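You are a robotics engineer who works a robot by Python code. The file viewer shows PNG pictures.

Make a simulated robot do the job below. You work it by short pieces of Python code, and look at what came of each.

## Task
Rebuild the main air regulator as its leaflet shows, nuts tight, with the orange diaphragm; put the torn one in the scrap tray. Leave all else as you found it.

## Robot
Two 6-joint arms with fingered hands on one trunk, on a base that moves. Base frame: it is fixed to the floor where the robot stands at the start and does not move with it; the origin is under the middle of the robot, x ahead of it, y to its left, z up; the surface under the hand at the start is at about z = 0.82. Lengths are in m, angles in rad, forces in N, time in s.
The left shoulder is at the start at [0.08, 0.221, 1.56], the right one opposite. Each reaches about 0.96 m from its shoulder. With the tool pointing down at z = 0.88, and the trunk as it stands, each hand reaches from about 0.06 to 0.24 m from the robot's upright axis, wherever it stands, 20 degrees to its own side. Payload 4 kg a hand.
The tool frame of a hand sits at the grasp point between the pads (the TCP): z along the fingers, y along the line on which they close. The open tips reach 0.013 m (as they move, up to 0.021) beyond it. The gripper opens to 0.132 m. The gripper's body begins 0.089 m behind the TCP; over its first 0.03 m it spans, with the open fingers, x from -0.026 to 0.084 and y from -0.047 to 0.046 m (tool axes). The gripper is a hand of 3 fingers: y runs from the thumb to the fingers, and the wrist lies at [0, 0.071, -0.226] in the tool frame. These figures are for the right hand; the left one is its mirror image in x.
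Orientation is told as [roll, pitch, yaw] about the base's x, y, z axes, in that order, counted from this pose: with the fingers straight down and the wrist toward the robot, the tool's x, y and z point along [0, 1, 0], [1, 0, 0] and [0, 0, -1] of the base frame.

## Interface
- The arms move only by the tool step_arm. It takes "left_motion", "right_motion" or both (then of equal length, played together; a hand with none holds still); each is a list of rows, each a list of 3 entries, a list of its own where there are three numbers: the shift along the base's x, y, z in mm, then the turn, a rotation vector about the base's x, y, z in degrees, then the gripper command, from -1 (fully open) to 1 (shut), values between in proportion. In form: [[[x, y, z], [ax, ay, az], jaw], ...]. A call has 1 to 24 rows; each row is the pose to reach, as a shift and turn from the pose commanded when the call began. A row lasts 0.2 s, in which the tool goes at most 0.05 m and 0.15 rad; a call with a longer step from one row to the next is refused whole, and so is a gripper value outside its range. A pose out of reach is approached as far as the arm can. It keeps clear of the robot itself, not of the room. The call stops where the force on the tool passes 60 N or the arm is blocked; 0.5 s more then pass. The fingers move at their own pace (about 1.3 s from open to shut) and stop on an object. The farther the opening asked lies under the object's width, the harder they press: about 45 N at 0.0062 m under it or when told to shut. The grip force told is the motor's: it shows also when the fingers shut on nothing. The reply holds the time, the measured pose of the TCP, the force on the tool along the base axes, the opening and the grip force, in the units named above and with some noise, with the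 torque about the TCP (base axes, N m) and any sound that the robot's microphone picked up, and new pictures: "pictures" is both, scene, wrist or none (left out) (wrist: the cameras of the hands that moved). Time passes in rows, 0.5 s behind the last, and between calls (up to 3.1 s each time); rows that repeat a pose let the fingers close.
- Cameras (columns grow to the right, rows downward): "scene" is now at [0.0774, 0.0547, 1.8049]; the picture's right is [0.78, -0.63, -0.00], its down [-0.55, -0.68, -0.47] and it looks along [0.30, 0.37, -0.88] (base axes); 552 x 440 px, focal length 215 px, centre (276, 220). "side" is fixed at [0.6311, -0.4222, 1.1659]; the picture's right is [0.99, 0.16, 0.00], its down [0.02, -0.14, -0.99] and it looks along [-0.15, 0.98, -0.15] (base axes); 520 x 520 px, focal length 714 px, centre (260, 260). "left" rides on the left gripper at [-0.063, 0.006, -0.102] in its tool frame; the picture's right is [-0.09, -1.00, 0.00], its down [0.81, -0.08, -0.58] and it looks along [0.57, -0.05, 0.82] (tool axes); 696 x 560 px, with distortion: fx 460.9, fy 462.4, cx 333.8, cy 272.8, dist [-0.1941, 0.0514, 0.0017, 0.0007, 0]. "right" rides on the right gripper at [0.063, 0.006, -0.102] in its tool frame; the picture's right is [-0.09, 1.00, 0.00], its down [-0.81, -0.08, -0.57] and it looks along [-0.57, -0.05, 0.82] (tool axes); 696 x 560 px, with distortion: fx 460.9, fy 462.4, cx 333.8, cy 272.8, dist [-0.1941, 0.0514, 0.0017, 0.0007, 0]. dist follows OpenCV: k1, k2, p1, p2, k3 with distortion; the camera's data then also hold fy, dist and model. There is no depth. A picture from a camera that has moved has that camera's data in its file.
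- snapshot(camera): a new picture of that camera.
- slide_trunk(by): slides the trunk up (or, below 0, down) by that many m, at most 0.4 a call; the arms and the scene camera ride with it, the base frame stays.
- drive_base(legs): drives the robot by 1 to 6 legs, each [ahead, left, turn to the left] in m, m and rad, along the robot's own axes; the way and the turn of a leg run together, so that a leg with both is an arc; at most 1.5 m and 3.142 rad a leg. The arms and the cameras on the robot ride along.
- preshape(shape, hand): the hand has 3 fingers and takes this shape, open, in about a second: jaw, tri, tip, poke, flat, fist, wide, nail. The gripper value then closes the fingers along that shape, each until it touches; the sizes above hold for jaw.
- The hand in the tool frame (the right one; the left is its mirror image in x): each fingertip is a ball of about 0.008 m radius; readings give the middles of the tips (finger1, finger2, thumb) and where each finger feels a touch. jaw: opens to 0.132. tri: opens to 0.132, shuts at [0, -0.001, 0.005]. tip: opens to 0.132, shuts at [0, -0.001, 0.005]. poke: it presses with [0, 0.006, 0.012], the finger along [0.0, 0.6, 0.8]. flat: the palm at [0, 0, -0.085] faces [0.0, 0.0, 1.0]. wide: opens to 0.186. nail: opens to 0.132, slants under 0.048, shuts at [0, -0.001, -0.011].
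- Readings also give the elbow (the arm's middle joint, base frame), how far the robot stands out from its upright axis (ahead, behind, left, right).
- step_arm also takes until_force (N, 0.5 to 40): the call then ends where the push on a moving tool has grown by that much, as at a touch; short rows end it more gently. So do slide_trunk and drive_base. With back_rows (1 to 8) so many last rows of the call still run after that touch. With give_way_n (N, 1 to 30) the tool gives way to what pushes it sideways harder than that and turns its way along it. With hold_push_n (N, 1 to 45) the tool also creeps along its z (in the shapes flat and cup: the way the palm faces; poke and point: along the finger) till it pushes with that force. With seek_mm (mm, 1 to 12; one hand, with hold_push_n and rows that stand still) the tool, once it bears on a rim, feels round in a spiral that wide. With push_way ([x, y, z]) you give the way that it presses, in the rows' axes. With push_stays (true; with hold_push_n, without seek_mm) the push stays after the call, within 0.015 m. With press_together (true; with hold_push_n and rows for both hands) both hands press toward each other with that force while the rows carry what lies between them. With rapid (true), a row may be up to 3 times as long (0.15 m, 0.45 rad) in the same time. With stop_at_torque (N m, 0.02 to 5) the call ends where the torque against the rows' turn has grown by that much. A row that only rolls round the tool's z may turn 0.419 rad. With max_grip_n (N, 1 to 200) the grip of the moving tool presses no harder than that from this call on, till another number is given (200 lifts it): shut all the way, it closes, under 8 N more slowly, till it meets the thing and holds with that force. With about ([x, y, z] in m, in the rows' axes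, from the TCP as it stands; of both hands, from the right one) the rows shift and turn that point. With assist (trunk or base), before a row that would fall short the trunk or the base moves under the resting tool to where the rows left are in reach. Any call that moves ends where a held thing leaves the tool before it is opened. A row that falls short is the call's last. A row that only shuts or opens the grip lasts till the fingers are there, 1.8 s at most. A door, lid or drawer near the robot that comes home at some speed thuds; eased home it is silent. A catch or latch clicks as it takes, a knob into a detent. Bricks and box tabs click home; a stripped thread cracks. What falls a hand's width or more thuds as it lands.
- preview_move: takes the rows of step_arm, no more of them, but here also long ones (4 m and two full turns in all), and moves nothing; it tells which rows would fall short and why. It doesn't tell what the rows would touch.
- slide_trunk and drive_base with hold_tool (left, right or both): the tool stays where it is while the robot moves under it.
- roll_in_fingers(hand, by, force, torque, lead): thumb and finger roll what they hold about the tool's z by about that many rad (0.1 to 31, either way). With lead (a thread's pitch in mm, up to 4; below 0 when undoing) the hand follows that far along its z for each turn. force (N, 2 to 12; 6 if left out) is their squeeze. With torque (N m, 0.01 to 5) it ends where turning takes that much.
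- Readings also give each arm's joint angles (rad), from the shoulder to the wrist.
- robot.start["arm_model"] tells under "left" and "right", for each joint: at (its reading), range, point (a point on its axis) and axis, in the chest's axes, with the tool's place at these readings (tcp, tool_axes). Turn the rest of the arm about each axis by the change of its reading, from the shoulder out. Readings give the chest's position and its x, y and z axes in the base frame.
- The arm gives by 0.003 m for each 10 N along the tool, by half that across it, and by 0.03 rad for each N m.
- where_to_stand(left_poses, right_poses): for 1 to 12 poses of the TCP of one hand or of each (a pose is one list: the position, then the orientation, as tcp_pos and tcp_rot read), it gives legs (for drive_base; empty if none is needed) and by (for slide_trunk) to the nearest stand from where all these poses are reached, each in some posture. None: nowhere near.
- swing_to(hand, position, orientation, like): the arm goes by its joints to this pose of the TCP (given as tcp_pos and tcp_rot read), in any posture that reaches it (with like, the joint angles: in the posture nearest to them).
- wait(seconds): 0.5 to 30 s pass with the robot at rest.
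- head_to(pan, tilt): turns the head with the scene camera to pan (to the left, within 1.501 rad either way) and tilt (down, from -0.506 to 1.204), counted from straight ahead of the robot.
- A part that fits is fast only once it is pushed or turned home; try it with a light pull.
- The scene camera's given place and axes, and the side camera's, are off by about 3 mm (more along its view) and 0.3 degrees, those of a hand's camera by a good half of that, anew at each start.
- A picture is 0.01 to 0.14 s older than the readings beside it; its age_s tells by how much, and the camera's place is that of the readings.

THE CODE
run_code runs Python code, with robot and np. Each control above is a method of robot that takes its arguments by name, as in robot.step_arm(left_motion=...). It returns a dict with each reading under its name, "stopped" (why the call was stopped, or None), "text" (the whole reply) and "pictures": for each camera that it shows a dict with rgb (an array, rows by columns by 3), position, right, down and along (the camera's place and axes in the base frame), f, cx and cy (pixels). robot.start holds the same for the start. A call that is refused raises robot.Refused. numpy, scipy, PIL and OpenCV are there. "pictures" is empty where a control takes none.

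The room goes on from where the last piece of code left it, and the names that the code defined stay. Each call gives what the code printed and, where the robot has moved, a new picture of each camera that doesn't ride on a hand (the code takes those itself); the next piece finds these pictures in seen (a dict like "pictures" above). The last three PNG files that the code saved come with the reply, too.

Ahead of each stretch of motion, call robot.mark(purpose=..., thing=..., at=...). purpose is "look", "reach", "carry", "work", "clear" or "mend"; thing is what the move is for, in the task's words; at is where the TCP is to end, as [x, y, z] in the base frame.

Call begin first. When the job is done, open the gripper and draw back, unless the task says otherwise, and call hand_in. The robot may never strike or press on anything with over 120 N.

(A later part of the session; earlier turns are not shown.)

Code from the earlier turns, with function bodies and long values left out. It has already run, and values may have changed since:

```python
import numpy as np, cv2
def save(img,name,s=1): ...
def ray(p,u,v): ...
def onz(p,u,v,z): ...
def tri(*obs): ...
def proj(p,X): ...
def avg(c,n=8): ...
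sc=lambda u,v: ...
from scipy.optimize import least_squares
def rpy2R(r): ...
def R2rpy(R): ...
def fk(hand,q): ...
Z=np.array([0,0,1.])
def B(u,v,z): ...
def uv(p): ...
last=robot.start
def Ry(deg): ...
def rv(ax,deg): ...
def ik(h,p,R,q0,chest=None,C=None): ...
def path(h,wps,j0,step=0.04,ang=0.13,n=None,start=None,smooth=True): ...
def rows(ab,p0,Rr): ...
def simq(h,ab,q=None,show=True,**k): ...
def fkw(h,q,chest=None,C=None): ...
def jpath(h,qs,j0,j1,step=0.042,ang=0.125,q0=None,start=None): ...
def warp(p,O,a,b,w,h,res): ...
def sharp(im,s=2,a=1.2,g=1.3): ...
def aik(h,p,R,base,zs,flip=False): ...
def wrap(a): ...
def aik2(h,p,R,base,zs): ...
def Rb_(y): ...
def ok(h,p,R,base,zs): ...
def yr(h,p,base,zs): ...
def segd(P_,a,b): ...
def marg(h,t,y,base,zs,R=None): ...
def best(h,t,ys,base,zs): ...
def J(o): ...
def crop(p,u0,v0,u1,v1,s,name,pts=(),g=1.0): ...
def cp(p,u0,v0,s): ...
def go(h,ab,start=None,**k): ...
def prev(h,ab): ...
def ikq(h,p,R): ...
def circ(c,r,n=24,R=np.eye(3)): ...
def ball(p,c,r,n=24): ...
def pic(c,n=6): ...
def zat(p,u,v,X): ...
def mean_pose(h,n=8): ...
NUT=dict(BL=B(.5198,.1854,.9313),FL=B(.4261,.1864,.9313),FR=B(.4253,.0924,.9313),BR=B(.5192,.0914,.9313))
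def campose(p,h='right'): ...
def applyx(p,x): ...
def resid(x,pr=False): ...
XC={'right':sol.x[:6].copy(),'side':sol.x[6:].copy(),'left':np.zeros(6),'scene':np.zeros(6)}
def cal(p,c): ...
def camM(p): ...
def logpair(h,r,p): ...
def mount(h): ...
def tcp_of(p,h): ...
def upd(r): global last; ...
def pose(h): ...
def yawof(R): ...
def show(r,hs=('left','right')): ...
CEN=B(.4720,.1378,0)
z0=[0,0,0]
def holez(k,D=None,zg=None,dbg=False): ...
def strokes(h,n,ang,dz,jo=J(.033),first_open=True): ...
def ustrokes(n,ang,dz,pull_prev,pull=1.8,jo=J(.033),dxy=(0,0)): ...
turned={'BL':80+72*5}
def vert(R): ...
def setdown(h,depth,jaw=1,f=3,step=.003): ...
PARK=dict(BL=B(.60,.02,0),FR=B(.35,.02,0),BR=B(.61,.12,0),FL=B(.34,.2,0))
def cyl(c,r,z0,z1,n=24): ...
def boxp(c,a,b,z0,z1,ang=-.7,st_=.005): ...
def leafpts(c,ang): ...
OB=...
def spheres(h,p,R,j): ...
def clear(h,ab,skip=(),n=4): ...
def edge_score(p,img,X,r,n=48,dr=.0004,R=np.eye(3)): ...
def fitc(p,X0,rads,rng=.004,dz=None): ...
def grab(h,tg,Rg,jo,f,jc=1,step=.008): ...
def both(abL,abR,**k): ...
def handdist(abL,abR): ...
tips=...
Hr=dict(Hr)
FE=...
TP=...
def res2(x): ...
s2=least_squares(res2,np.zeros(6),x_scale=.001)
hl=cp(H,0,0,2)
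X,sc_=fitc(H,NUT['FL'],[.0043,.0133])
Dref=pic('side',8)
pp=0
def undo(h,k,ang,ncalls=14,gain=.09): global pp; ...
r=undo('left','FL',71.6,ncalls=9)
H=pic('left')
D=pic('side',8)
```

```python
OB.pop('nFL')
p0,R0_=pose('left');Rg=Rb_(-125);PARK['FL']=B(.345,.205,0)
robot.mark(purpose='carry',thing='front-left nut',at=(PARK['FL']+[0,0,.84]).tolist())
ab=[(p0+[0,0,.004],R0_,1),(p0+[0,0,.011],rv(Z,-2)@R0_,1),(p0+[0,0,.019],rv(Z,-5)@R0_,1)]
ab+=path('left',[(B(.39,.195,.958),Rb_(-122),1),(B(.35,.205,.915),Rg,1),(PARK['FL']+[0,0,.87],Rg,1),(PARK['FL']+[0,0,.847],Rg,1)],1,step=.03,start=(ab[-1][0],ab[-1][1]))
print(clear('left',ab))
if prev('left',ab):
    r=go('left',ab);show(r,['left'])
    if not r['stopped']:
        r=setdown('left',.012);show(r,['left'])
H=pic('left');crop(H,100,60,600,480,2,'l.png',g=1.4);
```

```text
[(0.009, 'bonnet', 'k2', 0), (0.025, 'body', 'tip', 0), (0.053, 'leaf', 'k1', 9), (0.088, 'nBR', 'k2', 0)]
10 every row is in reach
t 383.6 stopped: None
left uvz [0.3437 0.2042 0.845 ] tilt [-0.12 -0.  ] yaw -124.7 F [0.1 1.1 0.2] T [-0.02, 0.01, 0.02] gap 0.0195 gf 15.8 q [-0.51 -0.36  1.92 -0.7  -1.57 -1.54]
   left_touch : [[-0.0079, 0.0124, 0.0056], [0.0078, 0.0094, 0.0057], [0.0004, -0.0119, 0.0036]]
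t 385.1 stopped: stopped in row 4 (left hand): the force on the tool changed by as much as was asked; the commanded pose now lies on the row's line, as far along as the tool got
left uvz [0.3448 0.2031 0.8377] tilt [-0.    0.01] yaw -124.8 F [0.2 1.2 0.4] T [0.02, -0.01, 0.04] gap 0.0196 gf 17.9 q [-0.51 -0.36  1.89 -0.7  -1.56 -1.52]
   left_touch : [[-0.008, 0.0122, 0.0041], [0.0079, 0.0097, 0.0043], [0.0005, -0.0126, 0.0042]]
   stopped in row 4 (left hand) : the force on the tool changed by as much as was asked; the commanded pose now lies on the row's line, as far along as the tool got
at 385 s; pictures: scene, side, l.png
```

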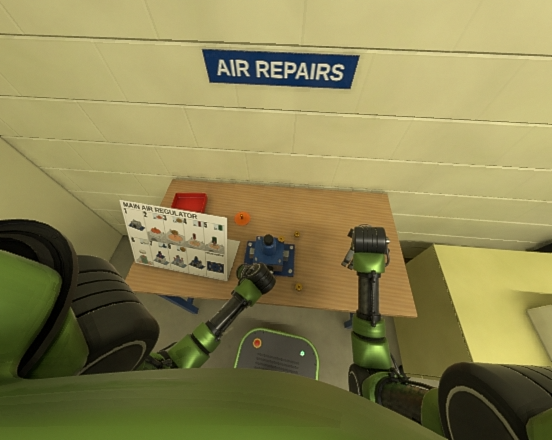

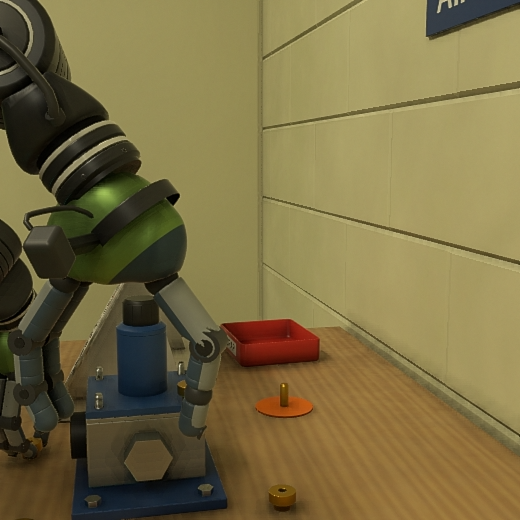

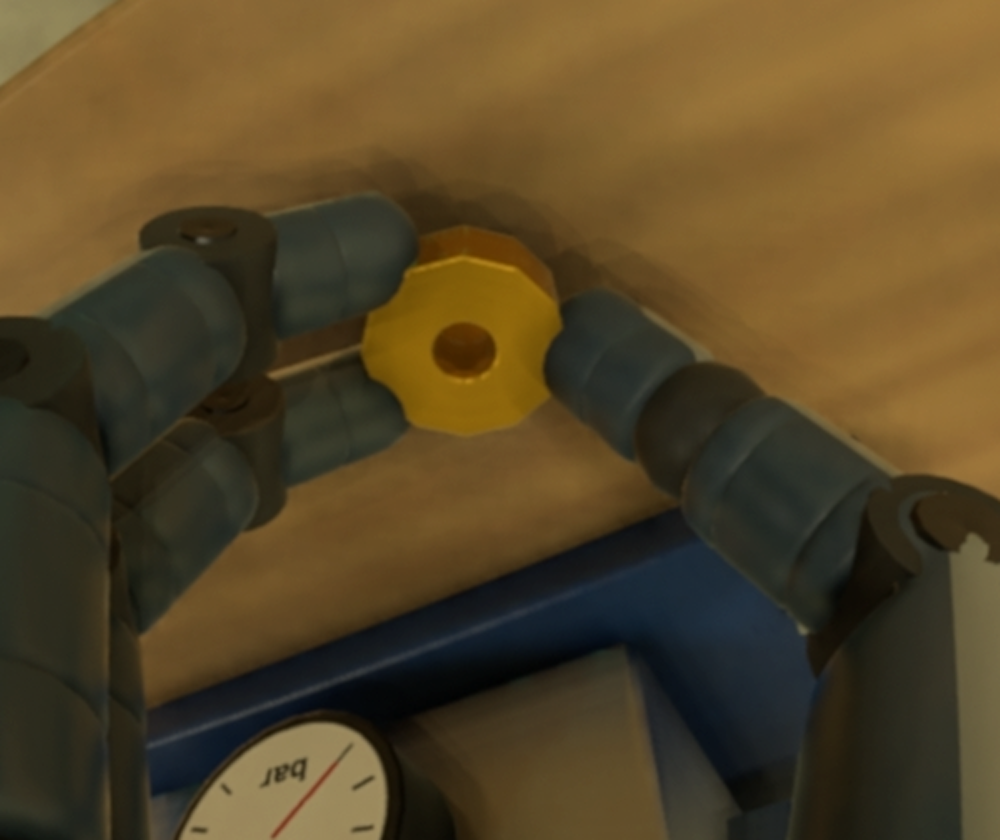

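```python
X,_=fitc(H,pose('left')[0]*[1,1,0]+[0,0,.8383],[.0043,.0133]);PARK['FL']=X;print(uv(X));OB['nFL']=cyl(X,.0135,.82,.838)
p0,R0_=pose('left');Rg=Rb_(-169)
ab=[(p0,R0_,J(.036)),(p0+[0,0,.012],R0_,J(.036))]
ab+=path('left',[(B(.348,.185,.90),Rb_(-132),J(.036)),(B(.375,.11,.958),Rb_(-150),J(.036)),(B(.45,.065,.965),Rb_(-165),J(.036)),(NUT['BR']+B(0,-.005,.031),Rg,J(.037)),(NUT['BR']+[0,0,.02],Rg,J(.038))],J(.036),start=(ab[-1][0],R0_),step=.035)
c=clear('left',ab);hd_=handdist(ab,[(*pose('right'),J(.08))]);print(c,hd_)
if prev('left',ab) and c[0][0]>.002 and hd_[0]>.02:
    robot.mark(purpose='reach',thing='back-right nut',at=NUT['BR'].tolist())
    r=go('left',ab);show(r,['left'])
    H=pic('left');X,sc_=fitc(H,NUT['BR'],[.0043,.0133]);print(uv(X),uv(NUT['BR']),sc_)
    crop(H,100,40,600,460,2,'l.png',[circ(X,.0133),circ(X,.0043,12)],g=1.3);
```

```text
[0.3441 0.203  0.8383]
[(0.004, 'nFL', 'tip', 0), (0.006, 'bonnet', 'k2', 12), (0.012, 'nBR', 'tip', 12), (0.027, 'body', 'k2', 0)] (np.float64(0.084), 9, 'wrist', 'wrist')
13 every row is in reach
t 389.2 stopped: None
left uvz [0.5186 0.0907 0.9507] tilt [-0.25  0.03] yaw -169.2 F [ 0.6 -0.4  0.4] T [-0.03, 0.0, 0.02] gap 0.036 gf 0.0 q [-0.43  0.08  1.81 -0.46 -1.36 -2.42]
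[0.5179 0.0904 0.9308] [0.5184 0.0902 0.9308] 12.643370168138926
at 389 s; pictures: scene, side, l.png
```

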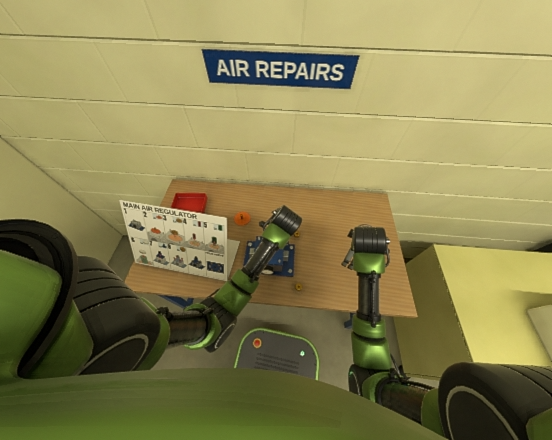

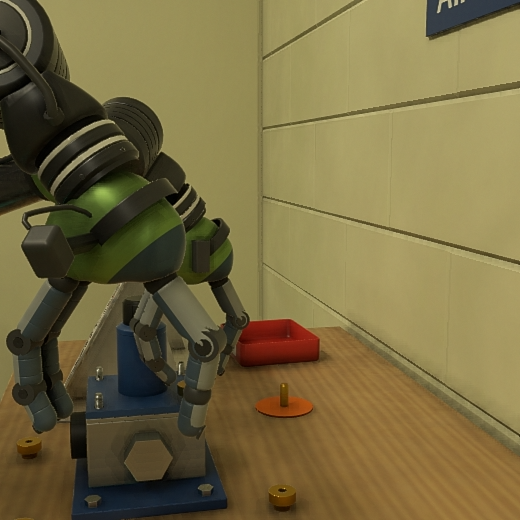

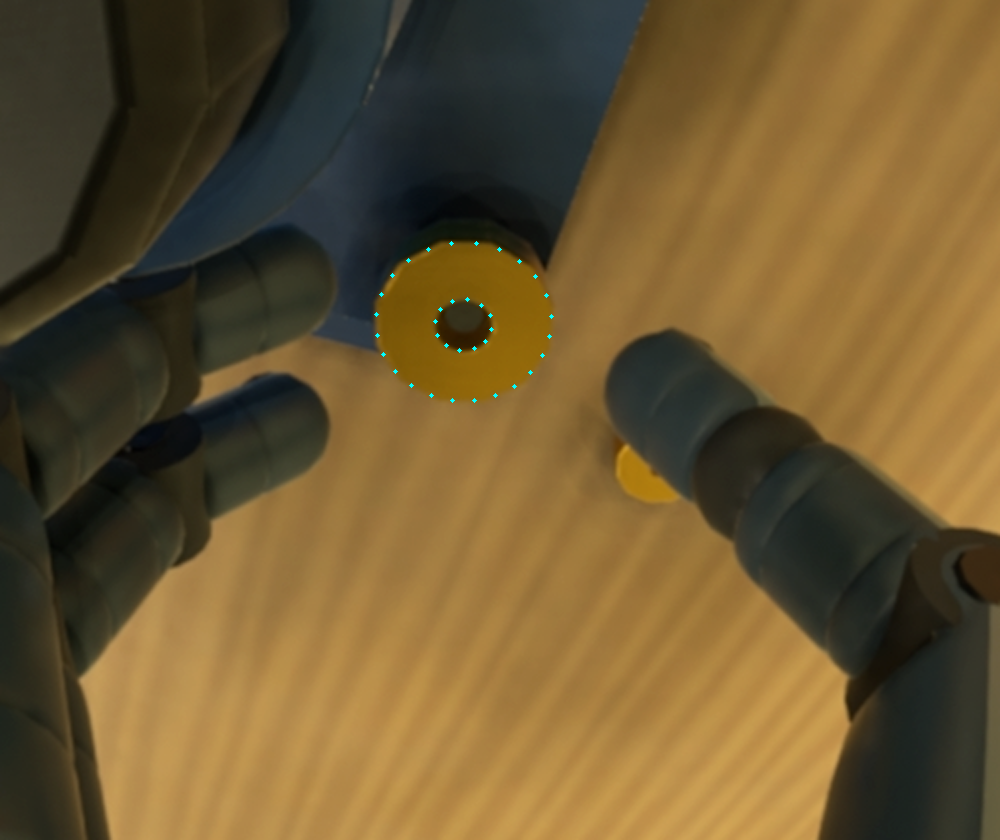

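```python
NUT['BR']=B(.5182,.0903,.9308)
r=grab('left',NUT['BR']+[0,0,.0003],Rb_(-170),J(.034),22,step=.010);show(r,['left'])
robot.mark(purpose='work',thing='back-right nut',at=NUT['BR'].tolist())
r=upd(robot.step_arm(left_motion=[[z0,[0,0,a],1] for a in (6,26,46,66)],stop_at_torque=.6));show(r,['left'])
turned['BR']=66;pp=0
if not r['stopped']: r=undo('left','BR',66,ncalls=5)
H=pic('left');D=pic('side',8)
crop(H,100,40,600,460,2,'l.png',[circ(NUT['BR'],.0135)],g=1.4)
save(np.hstack([crop(Dref,70,285,190,435,6,None,g=1.4),crop(D,70,285,190,435,6,None,g=1.4)]),'d.png')
```

```text
t 392.3 stopped: None
left uvz [0.5194 0.0902 0.9304] tilt [0.18 0.05] yaw -169.9 F [0.6 0.7 0.4] T [-0.02, 0.03, 0.02] gap 0.0183 gf 21.1 q [-0.44  0.06  1.77 -0.47 -1.3  -2.4 ]
   left_mean force : [0.52, 0.29, 0.12]
   left_touch : [[-0.0078, 0.0098, 0.0055], [0.0071, 0.0118, 0.0049], [0.0014, -0.0133, 0.0042]]
   right_mean force : [-0.06, -0.1, -0.2]
t 393.8 stopped: None
left uvz [0.5184 0.091  0.9324] tilt [0.04 0.01] yaw -104.1 F [ 4.2  0.2 -1. ] T [0.0, 0.0, -0.03] gap 0.0183 gf 21.8 q [-0.48  0.26  1.52 -0.71 -1.95 -1.43]
   left_touch : [[-0.0083, 0.009, 0.0053], [0.0085, 0.0111, 0.0052], [0.0006, -0.0144, 0.0023]]
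t 402.9 198 nut z 0.9301 (9) [0.5171 0.0904 0.9321] F [1.2, 2.0, 0.5] Tz -0.04 gap 0.0201 []
t 410.7 330 nut z 0.9295 (12) [0.5168 0.0906 0.9309] F [-0.1, -1.4, -0.2] Tz -0.06 gap 0.0212 []
t 418.6 462 nut z 0.9298 (10) [0.5172 0.0892 0.9331] F [-1.6, -2.5, -0.1] Tz -0.01 gap 0.0209 []
t 426.4 594 nut z 0.9302 (10) [0.5193 0.0891 0.9323] F [0.5, -0.4, -0.1] Tz 0.01 gap 0.0195 []
t 433.9 726 nut z 0.9307 (11) [0.5165 0.0904 0.9342] F [-0.5, -2.6, 0.0] Tz -0.03 gap 0.0198 []
at 434 s; pictures: scene, side, l.png, d.png
```

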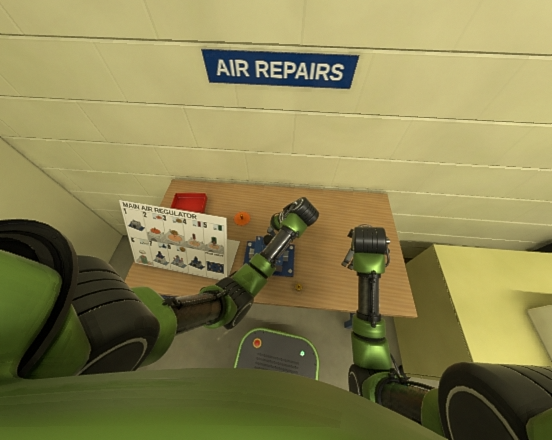

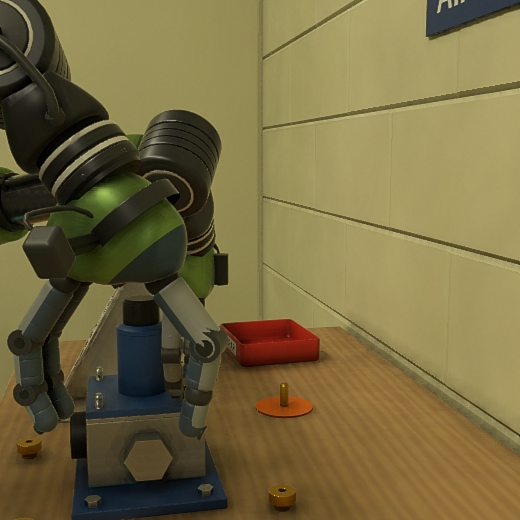

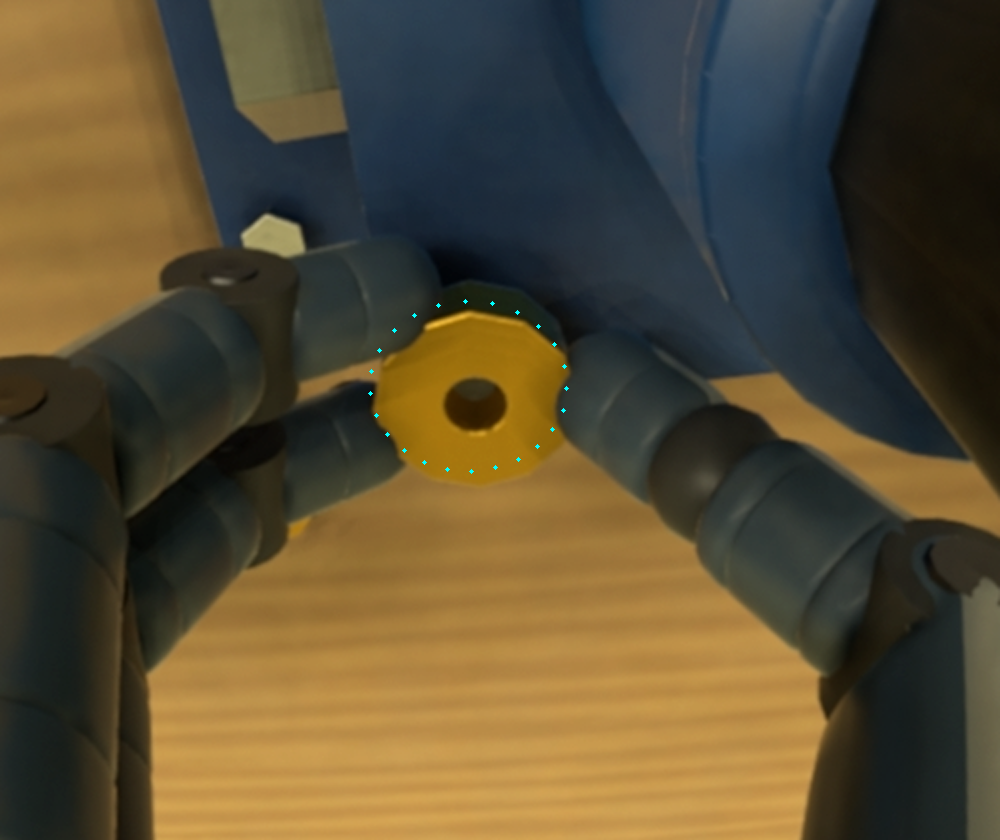

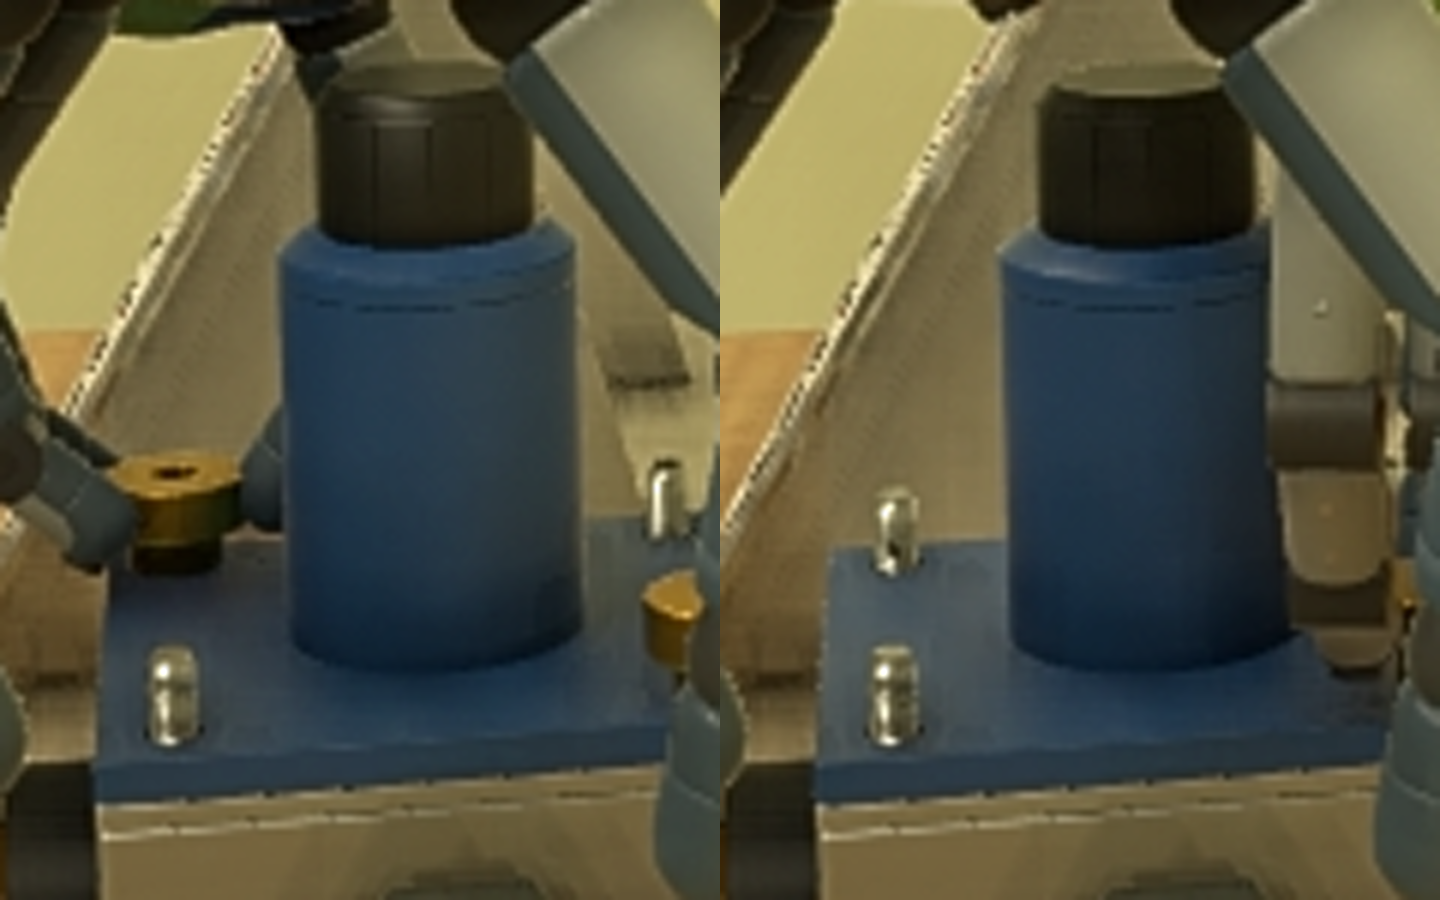

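```python
r=undo('left','BR',66,ncalls=9)
H=pic('left');D=pic('side',8)
crop(H,100,40,600,460,2,'l.png',[circ(NUT['BR'],.0135)],g=1.4)
save(np.hstack([crop(Dref,70,285,190,435,6,None,g=1.4),crop(D,70,285,190,435,6,None,g=1.4)]),'d.png')
```

```text
t 441.9 858 nut z 0.9305 (10) [0.5173 0.0894 0.9333] F [-0.9, -2.0, -0.2] Tz -0.04 gap 0.0209 []
t 449.4 990 nut z 0.9499 (7) [0.519  0.0896 0.9353] F [3.7, -0.3, 0.0] Tz -0.05 gap 0.02 []
t 457.0 1122 nut z 0.9304 (8) [0.5172 0.0887 0.9335] F [-1.2, -1.8, -0.1] Tz -0.01 gap 0.0218 []
t 464.7 1254 nut z 0.9299 (13) [0.5187 0.0908 0.9351] F [0.2, 1.9, 0.3] Tz 0.0 gap 0.0194 []
t 472.6 1386 nut z 0.9499 (7) [0.5192 0.0912 0.9348] F [3.9, 2.2, 0.6] Tz 0.01 gap 0.0208 []
t 480.9 1518 nut z 0.9291 (9) [0.5184 0.0901 0.9336] F [-1.7, 0.5, -1.3] Tz -0.02 gap 0.0204 []
t 489.2 1650 nut z 0.9308 (8) [0.5181 0.0911 0.9373] F [0.3, 2.2, 0.3] Tz 0.03 gap 0.0197 []
free?
at 489 s; pictures: scene, side, l.png, d.png
```

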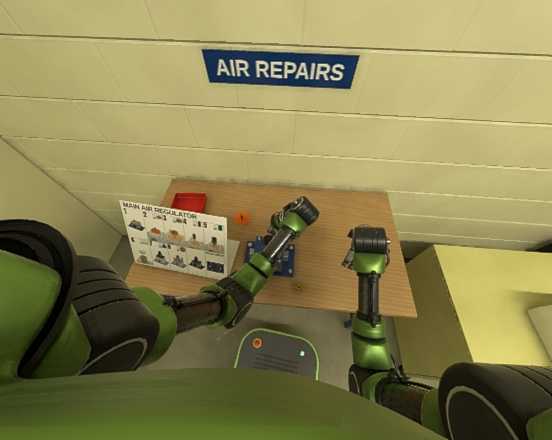

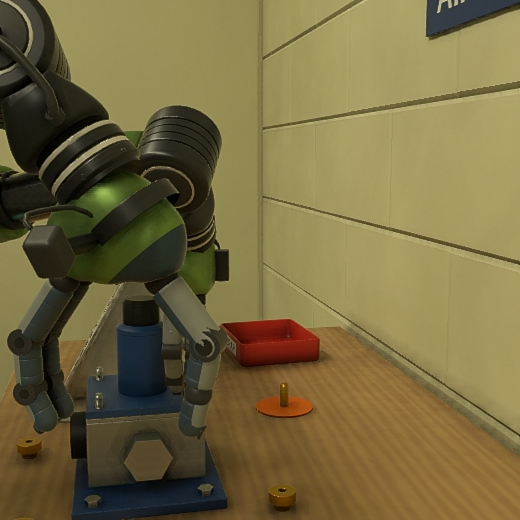

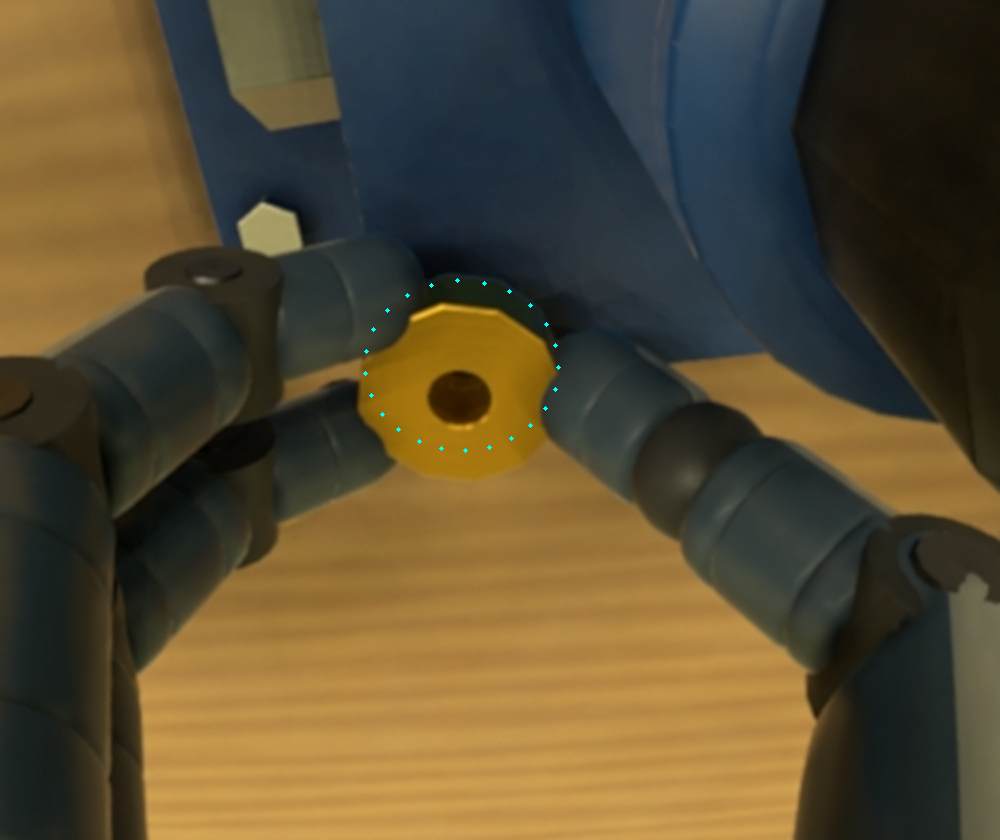

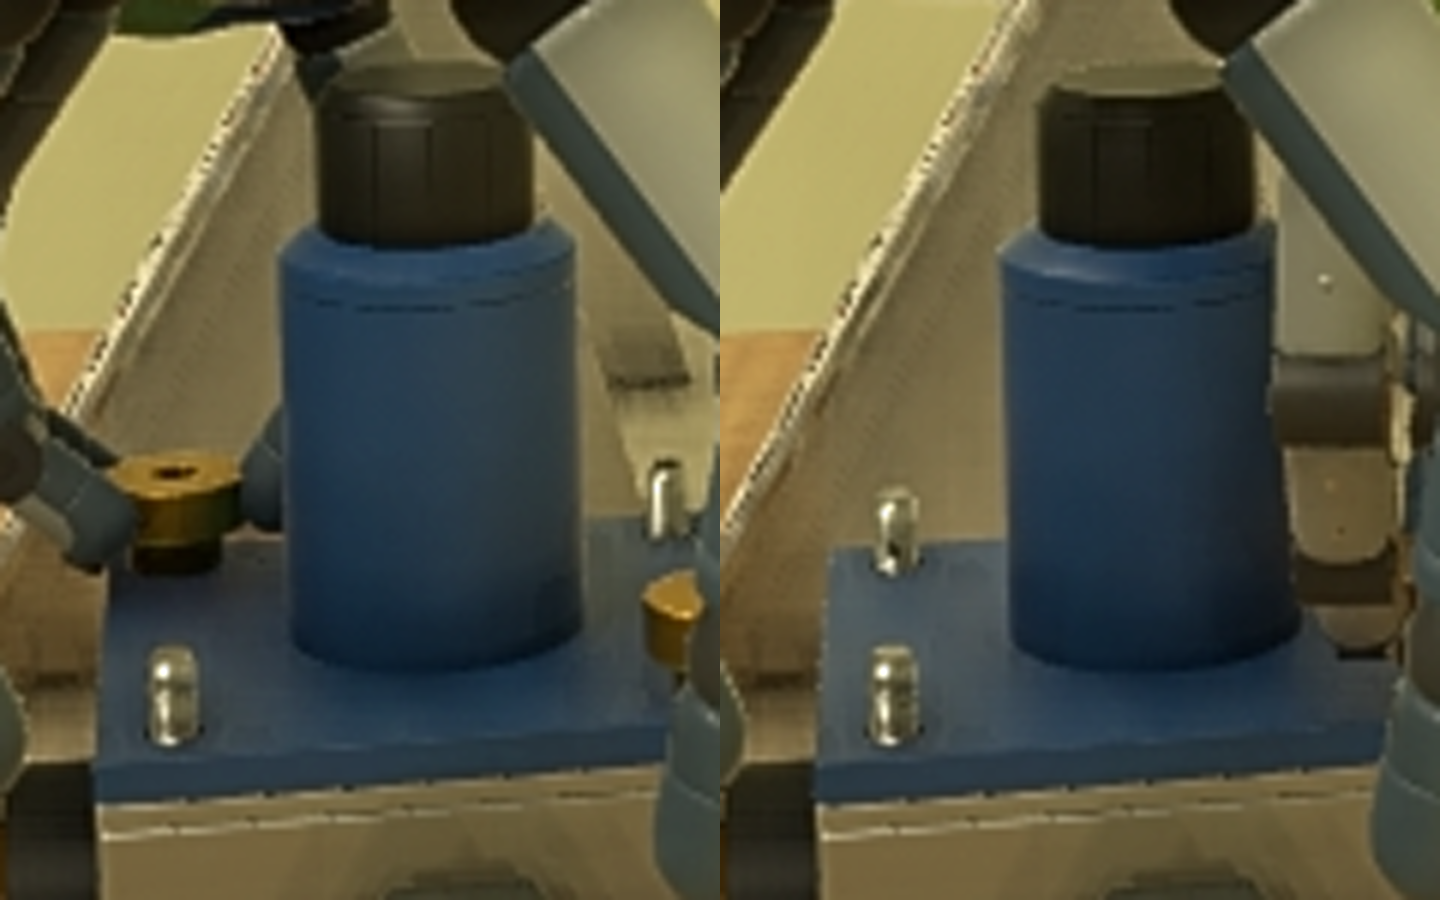

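```python
OB.pop('nBR')
p0,R0_=pose('left');Rg=Rb_(-140);PARK['BR']=B(.337,.095,0)
robot.mark(purpose='carry',thing='back-right nut',at=(PARK['BR']+[0,0,.84]).tolist())
ab=[(p0+[0,0,.004],R0_,1),(p0+[0,0,.010],rv(Z,-3)@R0_,1),(p0+[0,0,.017],rv(Z,-7)@R0_,1)]
r=go('left',ab,until_force=7);show(r,['left'])
if not r['stopped']:
    ab=path('left',[(B(.49,.05,.965),Rb_(-135),1),(B(.40,.05,.962),Rb_(-142),1),(B(.342,.085,.92),Rg,1),(PARK['BR']+[0,0,.875],Rg,1),(PARK['BR']+[0,0,.846],Rg,1)],1,step=.033)
    c=clear('left',ab);hd_=handdist(ab,[(*pose('right'),J(.08))]);print(c,hd_)
    if prev('left',ab) and c[0][0]>.004 and hd_[0]>.02:
        r=go('left',ab);show(r,['left'])
        if not r['stopped']:
            r=setdown('left',.012);show(r,['left'])
H=pic('left');crop(H,100,60,600,480,2,'l.png',g=1.4);
```

```text
t 490.5 stopped: None
left uvz [0.5181 0.0914 0.9542] tilt [-0.1   0.05] yaw -110.8 F [-0.1  0.3 -0.3] T [0.02, 0.03, 0.0] gap 0.019 gf 15.4 q [-0.48  0.25  1.6  -0.73 -1.93 -1.57]
   left_touch : [[-0.0083, 0.01, 0.0059], [0.0073, 0.0128, 0.0052], [0.0009, -0.0119, 0.0029]]
[(0.01, 'body', 'k1', 12), (0.023, 'bonnet', 'k2', 0), (0.049, 'nFR', 'k2', 12), (0.067, 'nFL', 'k2', 12)] (np.float64(0.038), 5, 'wrist', 'wrist')
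13 every row is in reach
t 493.7 stopped: None
left uvz [0.337  0.0948 0.8467] tilt [ 0.16 -0.26] yaw -140.4 F [ 0.5  0.  -0.4] T [0.0, 0.0, 0.0] gap 0.0196 gf 22.2 q [-0.82 -0.22  1.81 -0.7  -1.62 -1.52]
   left_touch : [[-0.0089, 0.0099, 0.0035], [0.0083, 0.0132, 0.0049], [0.0012, -0.0123, 0.0031]]
t 495.3 stopped: stopped in row 4 (left hand): the force on the tool changed by as much as was asked; the commanded pose now lies on the row's line, as far along as the tool got
left uvz [0.3374 0.0932 0.8371] tilt [ 0.02 -0.19] yaw -140.3 F [-0.6  0.6  0.7] T [-0.05, 0.0, 0.0] gap 0.0197 gf 22.2 q [-0.82 -0.22  1.78 -0.7  -1.6  -1.51]
   left_touch : [[-0.0082, 0.0095, 0.0037], [0.0084, 0.013, 0.0049], [0.0013, -0.0118, 0.0029]]
   stopped in row 4 (left hand) : the force on the tool changed by as much as was asked; the commanded pose now lies on the row's line, as far along as the tool got
at 495 s; pictures: scene, side, l.png
```

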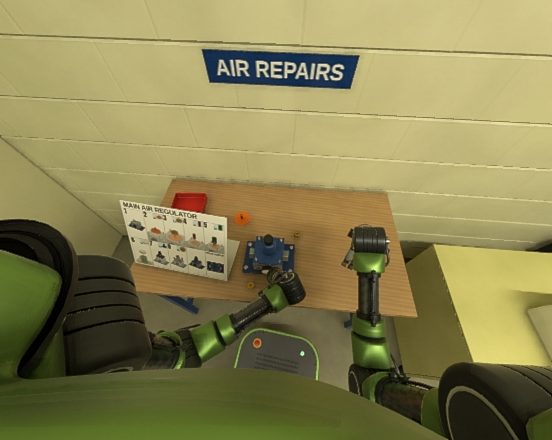

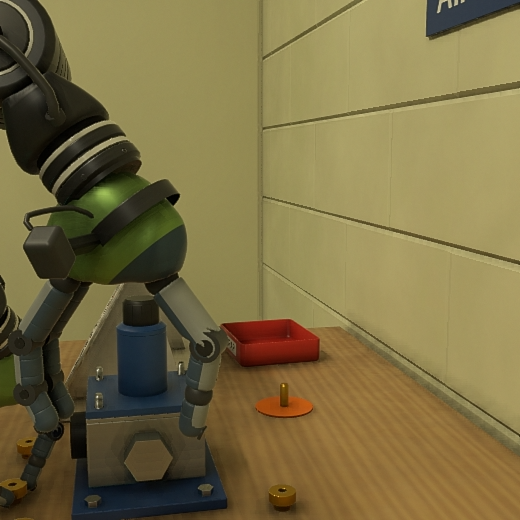

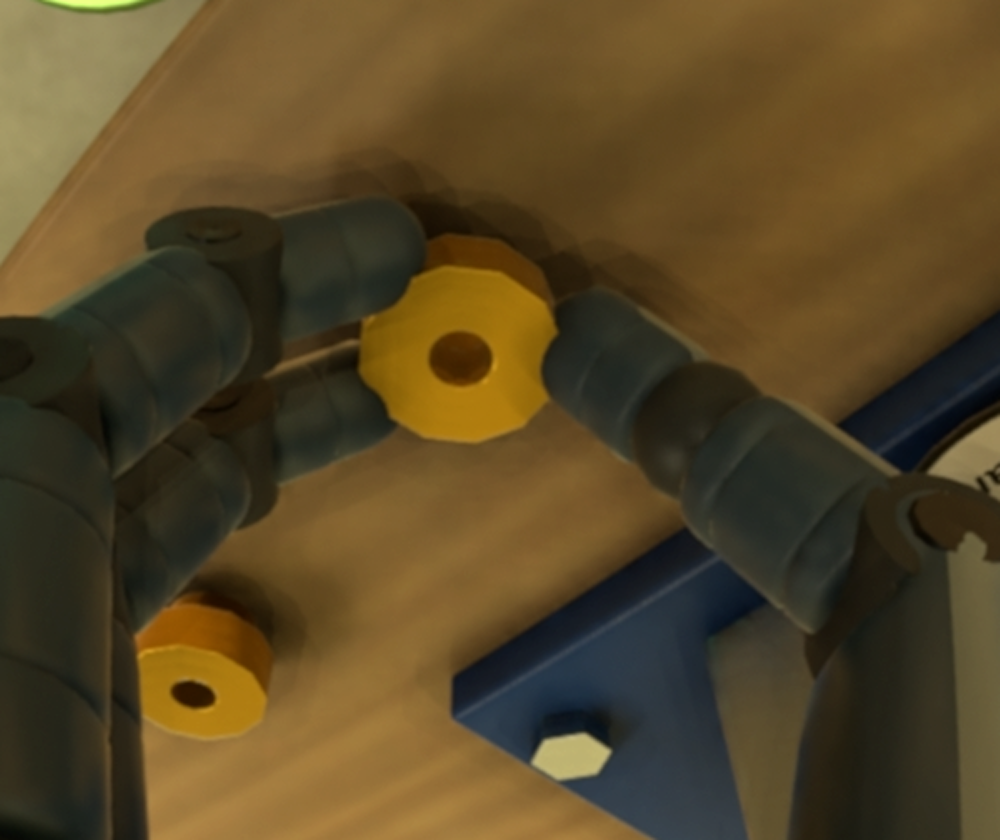

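```python
X,_=fitc(H,pose('left')[0]*[1,1,0]+[0,0,.8383],[.0043,.0133]);PARK['BR']=X;print(uv(X));OB['nBR']=cyl(X,.0135,.82,.838)
x,y,hd=last['robot x, y, heading'];base=(x,y,hd)
for k,t in dict(Chi=(.472,.138,1.07),bon=(.55,-.25,.885),bon2=(.5,-.25,.885),bonhi=(.55,-.25,1.0),A=(.40,-.07,.83),Bq=(.5,-.045,.83),C=(.49,-.12,.83),Dq=(.39,-.14,.83)).items(): print(k,yr('right',B(*t),base,1.48))
p0,R0_=pose('left');WAITL=B(.345,.345,1.02)
abL=[(p0,R0_,J(.036)),(p0+[0,0,.012],R0_,J(.036))]
abL+=path('left',[(B(.335,.11,.91),Rb_(-140),J(.036)),(B(.345,.22,.99),Rb_(-142),J(.05)),(WAITL,Rb_(-140),J(.07))],J(.036),start=(abL[-1][0],R0_))
Rg=Rb_(-212);pr,Rr=pose('right')
abR=[(pr,Rr,J(.08))]*5+path('right',[(B(.455,-.03,1.05),Rb_(-210),J(.08)),(CEN+B(0,-.02,1.055),Rg,J(.08)),(CEN+[0,0,1.035],Rg,J(.08))],J(.08),step=.035)
print(clear('left',abL),clear('right',abR),handdist(abL,abR));print(robot.preview_move(**both(abL,abR))['text'])
print(handdist([abL[-1]],[(CEN+[0,0,z],Rg,0) for z in (.91,.97,1.07)]))
```

```text
[0.337  0.0924 0.8383]
Chi [(-225, -160), (-130, -70)]
bon [(-270, -205), (-180, -70), (45, 90)]
bon2 [(-270, -205), (-180, -80), (55, 90)]
bonhi [(-270, -205), (-180, -100), (75, 90)]
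A [(-270, -180), (-155, -50), (75, 90)]
Bq [(-270, -180), (-155, -30), (55, 90)]
C [(-270, -185), (-165, -45), (55, 90)]
Dq [(-270, -190), (-170, -60), (65, 90)]
[(0.005, 'nBR', 'tip', 0), (0.007, 'body', 'k1', 0), (0.026, 'bonnet', 'k1', 2), (0.044, 'nFR', 'k2', 0)] [(0.024, 'bonnet', 'tip', 16), (0.111, 'leaf', 'box', 16), (0.117, 'body', 'tip', 16), (0.196, 'nFR', 'tip', 6)] (np.float64(0.07), 16, 'wrist', 'wrist')
every row is in reach
left fingertips at the last pose, as now bent (base frame): [[0.175, 0.443, 1.016], [0.195, 0.43, 1.015], [0.2, 0.466, 1.017]]
right fingertips at the last pose, as now bent (base frame): [[0.336, 0.301, 1.03], [0.34, 0.325, 1.03], [0.434, 0.296, 1.031]]
(np.float64(0.067), 0, 'box', 'wrist')
at 495 s; pictures: scene, side
```

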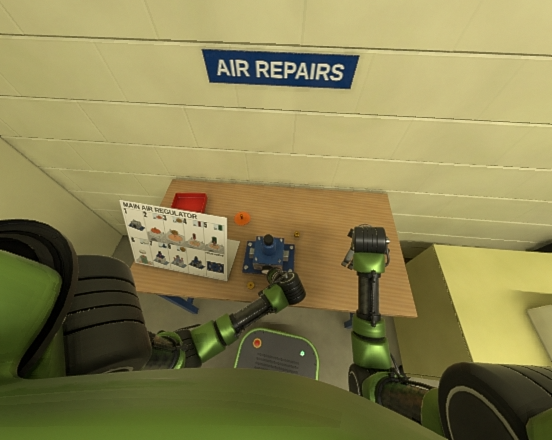

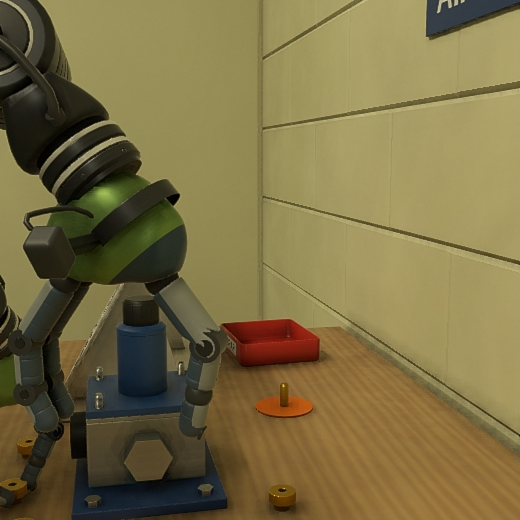

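```python
tg=CEN+[0,0,.968]
abR=[(pr,Rr,J(.08))]*6+path('right',[(B(.425,-.02,.985),Rb_(-211),J(.085)),(tg+Rg[:,0]*.06+[0,0,.005],Rg,J(.085)),(tg+Rg[:,0]*.03+[0,0,.001],Rg,J(.085)),(tg,Rg,J(.08))],J(.08),step=.033)
c=clear('right',abR);hd_=handdist(abL,abR);t=robot.preview_move(**both(abL,abR))['text'];print(c,hd_,t[:60])
if t.startswith('every') and c[0][0]>.005 and hd_[0]>.03:
    robot.mark(purpose='reach',thing='bonnet',at=tg.tolist())
    r=upd(robot.step_arm(**both(abL,abR)));show(r)
    H=pic('right');HL=pic('left');D=pic('side',8)
    X,sc_=fitc(H,CEN+[0,0,1.0144],[.0165]);print(uv(X),sc_)
    crop(H,0,0,696,560,1.6,'r.png',[circ(X,.0165),circ(CEN+[0,0,.9125],.027)],g=1.3);crop(HL,0,0,696,560,1.6,'l.png',g=1.3);
```

```text
[(0.013, 'bonnet', 'tip', 17), (0.05, 'body', 'tip', 17), (0.092, 'leaf', 'box', 17), (0.128, 'nBR', 'tip', 14)] (np.float64(0.077), 17, 'box', 'wrist') every row is in reach
left fingertips at the last pose, as n
t 501.0 stopped: None
left uvz [0.3446 0.3472 1.0184] tilt [-0.18  0.2 ] yaw -139.8 F [ 0.1 -0.  -0.3] T [0.02, 0.01, 0.02] gap 0.0694 gf 0.0 q [ 0.17 -0.48  2.5  -0.41 -1.44 -2.56]
right uvz [0.471  0.1388 0.9687] tilt [-0.06  0.09] yaw -211.7 F [ 0.3  0.2 -0.3] T [-0.01, 0.01, -0.02] gap 0.0788 gf 0.1 q [-0.86  0.29  1.58 -0.67 -1.62 -1.97]
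[0.4728 0.1378 1.0144] 5.600618733306793
at 501 s; pictures: scene, side, r.png, l.png
```

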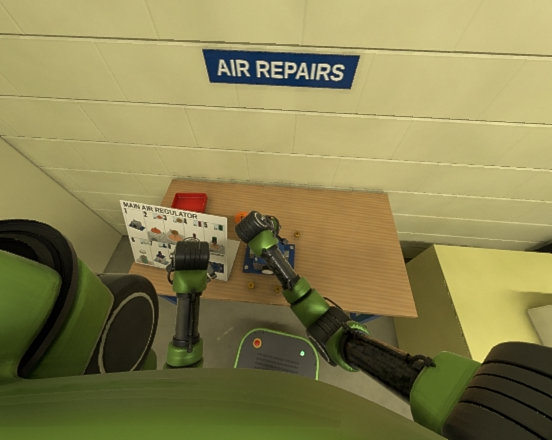

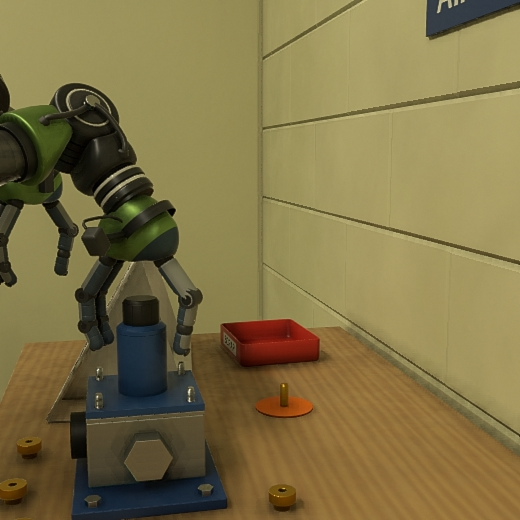

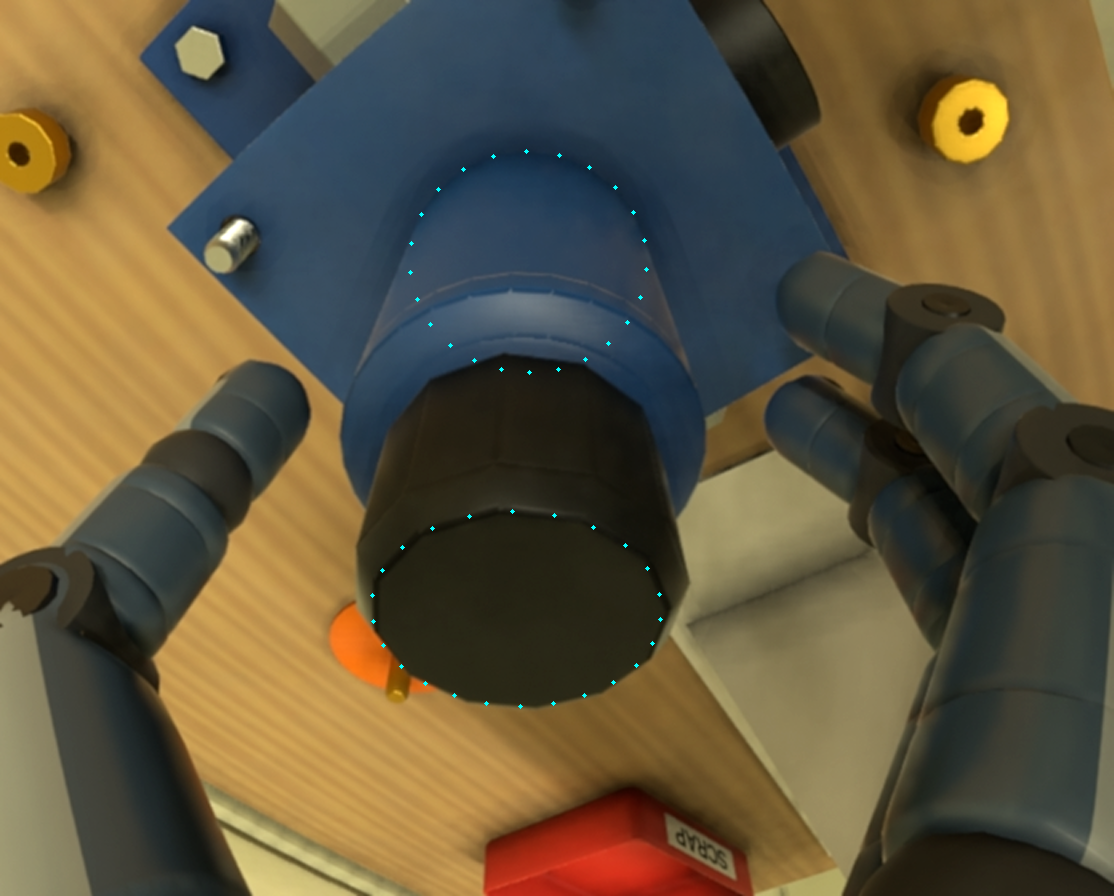

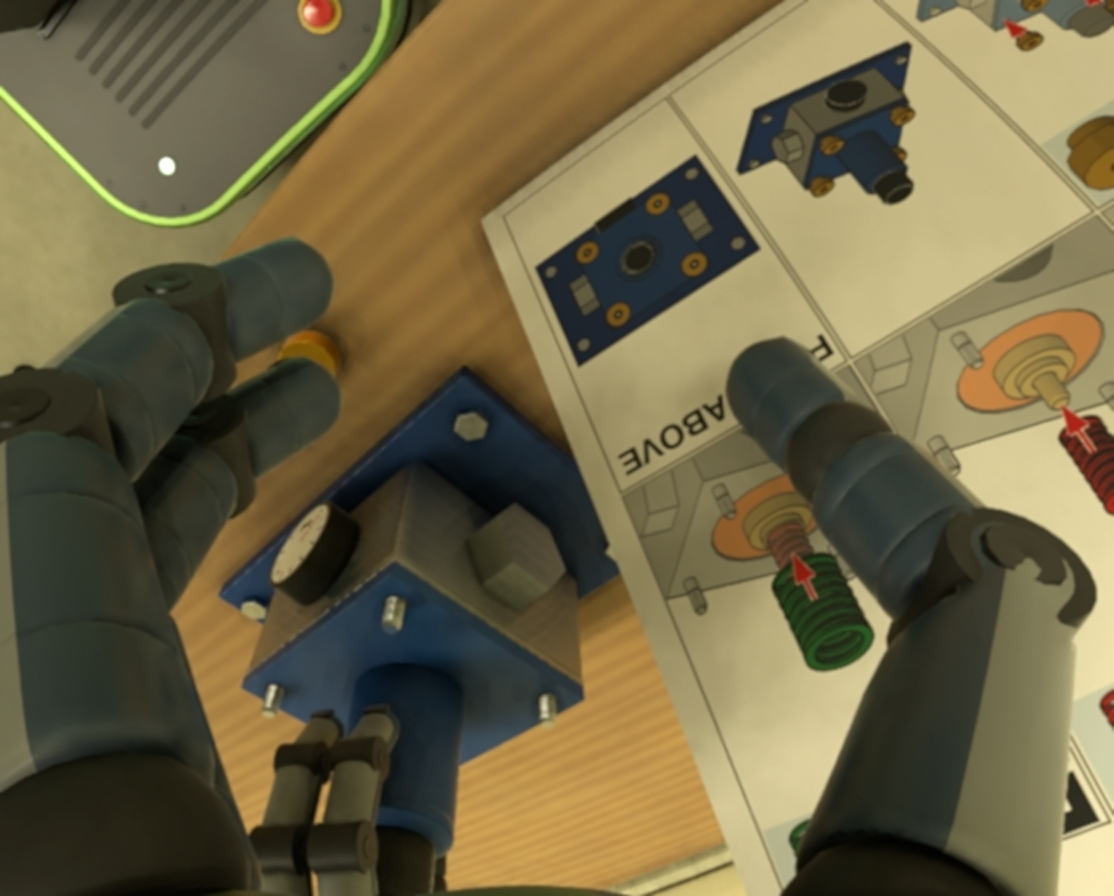

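```python
p0,R0_=pose('right');dp=((tg+B(.0003,0,0)-p0)*700).round(2).tolist()
r=upd(robot.step_arm(right_motion=[[dp,z0,J(.065)],[dp,z0,1]],max_grip_n=35));show(r,['right'])
HB0=pic('right');DB0=pic('side',8);PB0=pose('right')
robot.mark(purpose='carry',thing='bonnet',at=B(.55,-.25,.884).tolist())
r=upd(robot.step_arm(right_motion=[[[0,0,z],z0,1] for z in (2,5,9,14,20,26)],until_force=18));show(r,['right'])
H=pic('right');HL=pic('left');D=pic('side',8)
crop(HB0,0,0,696,560,1.4,'r.png',g=1.3);crop(HL,100,280,420,560,3,'l.png',g=1.4);crop(D,60,250,240,430,6,'d.png',g=1.4);
```

```text
t 503.2 stopped: None
right uvz [0.4736 0.1371 0.9682] tilt [-0.14  0.24] yaw -211.9 F [ 1.1 -1.3  0.4] T [-0.01, 0.15, -0.09] gap 0.0455 gf 34.9 q [-0.85  0.29  1.58 -0.66 -1.62 -1.97]
   right_touch : [[0.0097, 0.0241, 0.0051], [-0.0098, 0.0249, 0.0052], [-0.0007, -0.0252, 0.0031]]
t 504.9 stopped: None
right uvz [0.4721 0.1366 0.993 ] tilt [-0.04 -0.03] yaw -211.9 F [ 0.   0.1 -4.4] T [0.0, -0.03, -0.01] gap 0.0455 gf 34.8 q [-0.86  0.3   1.63 -0.67 -1.68 -2.02]
   right_touch : [[0.0095, 0.025, 0.0046], [-0.0098, 0.0246, 0.0044], [-0.0008, -0.0263, 0.0032]]
at 505 s; pictures: scene, side, r.png, l.png, d.png
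```

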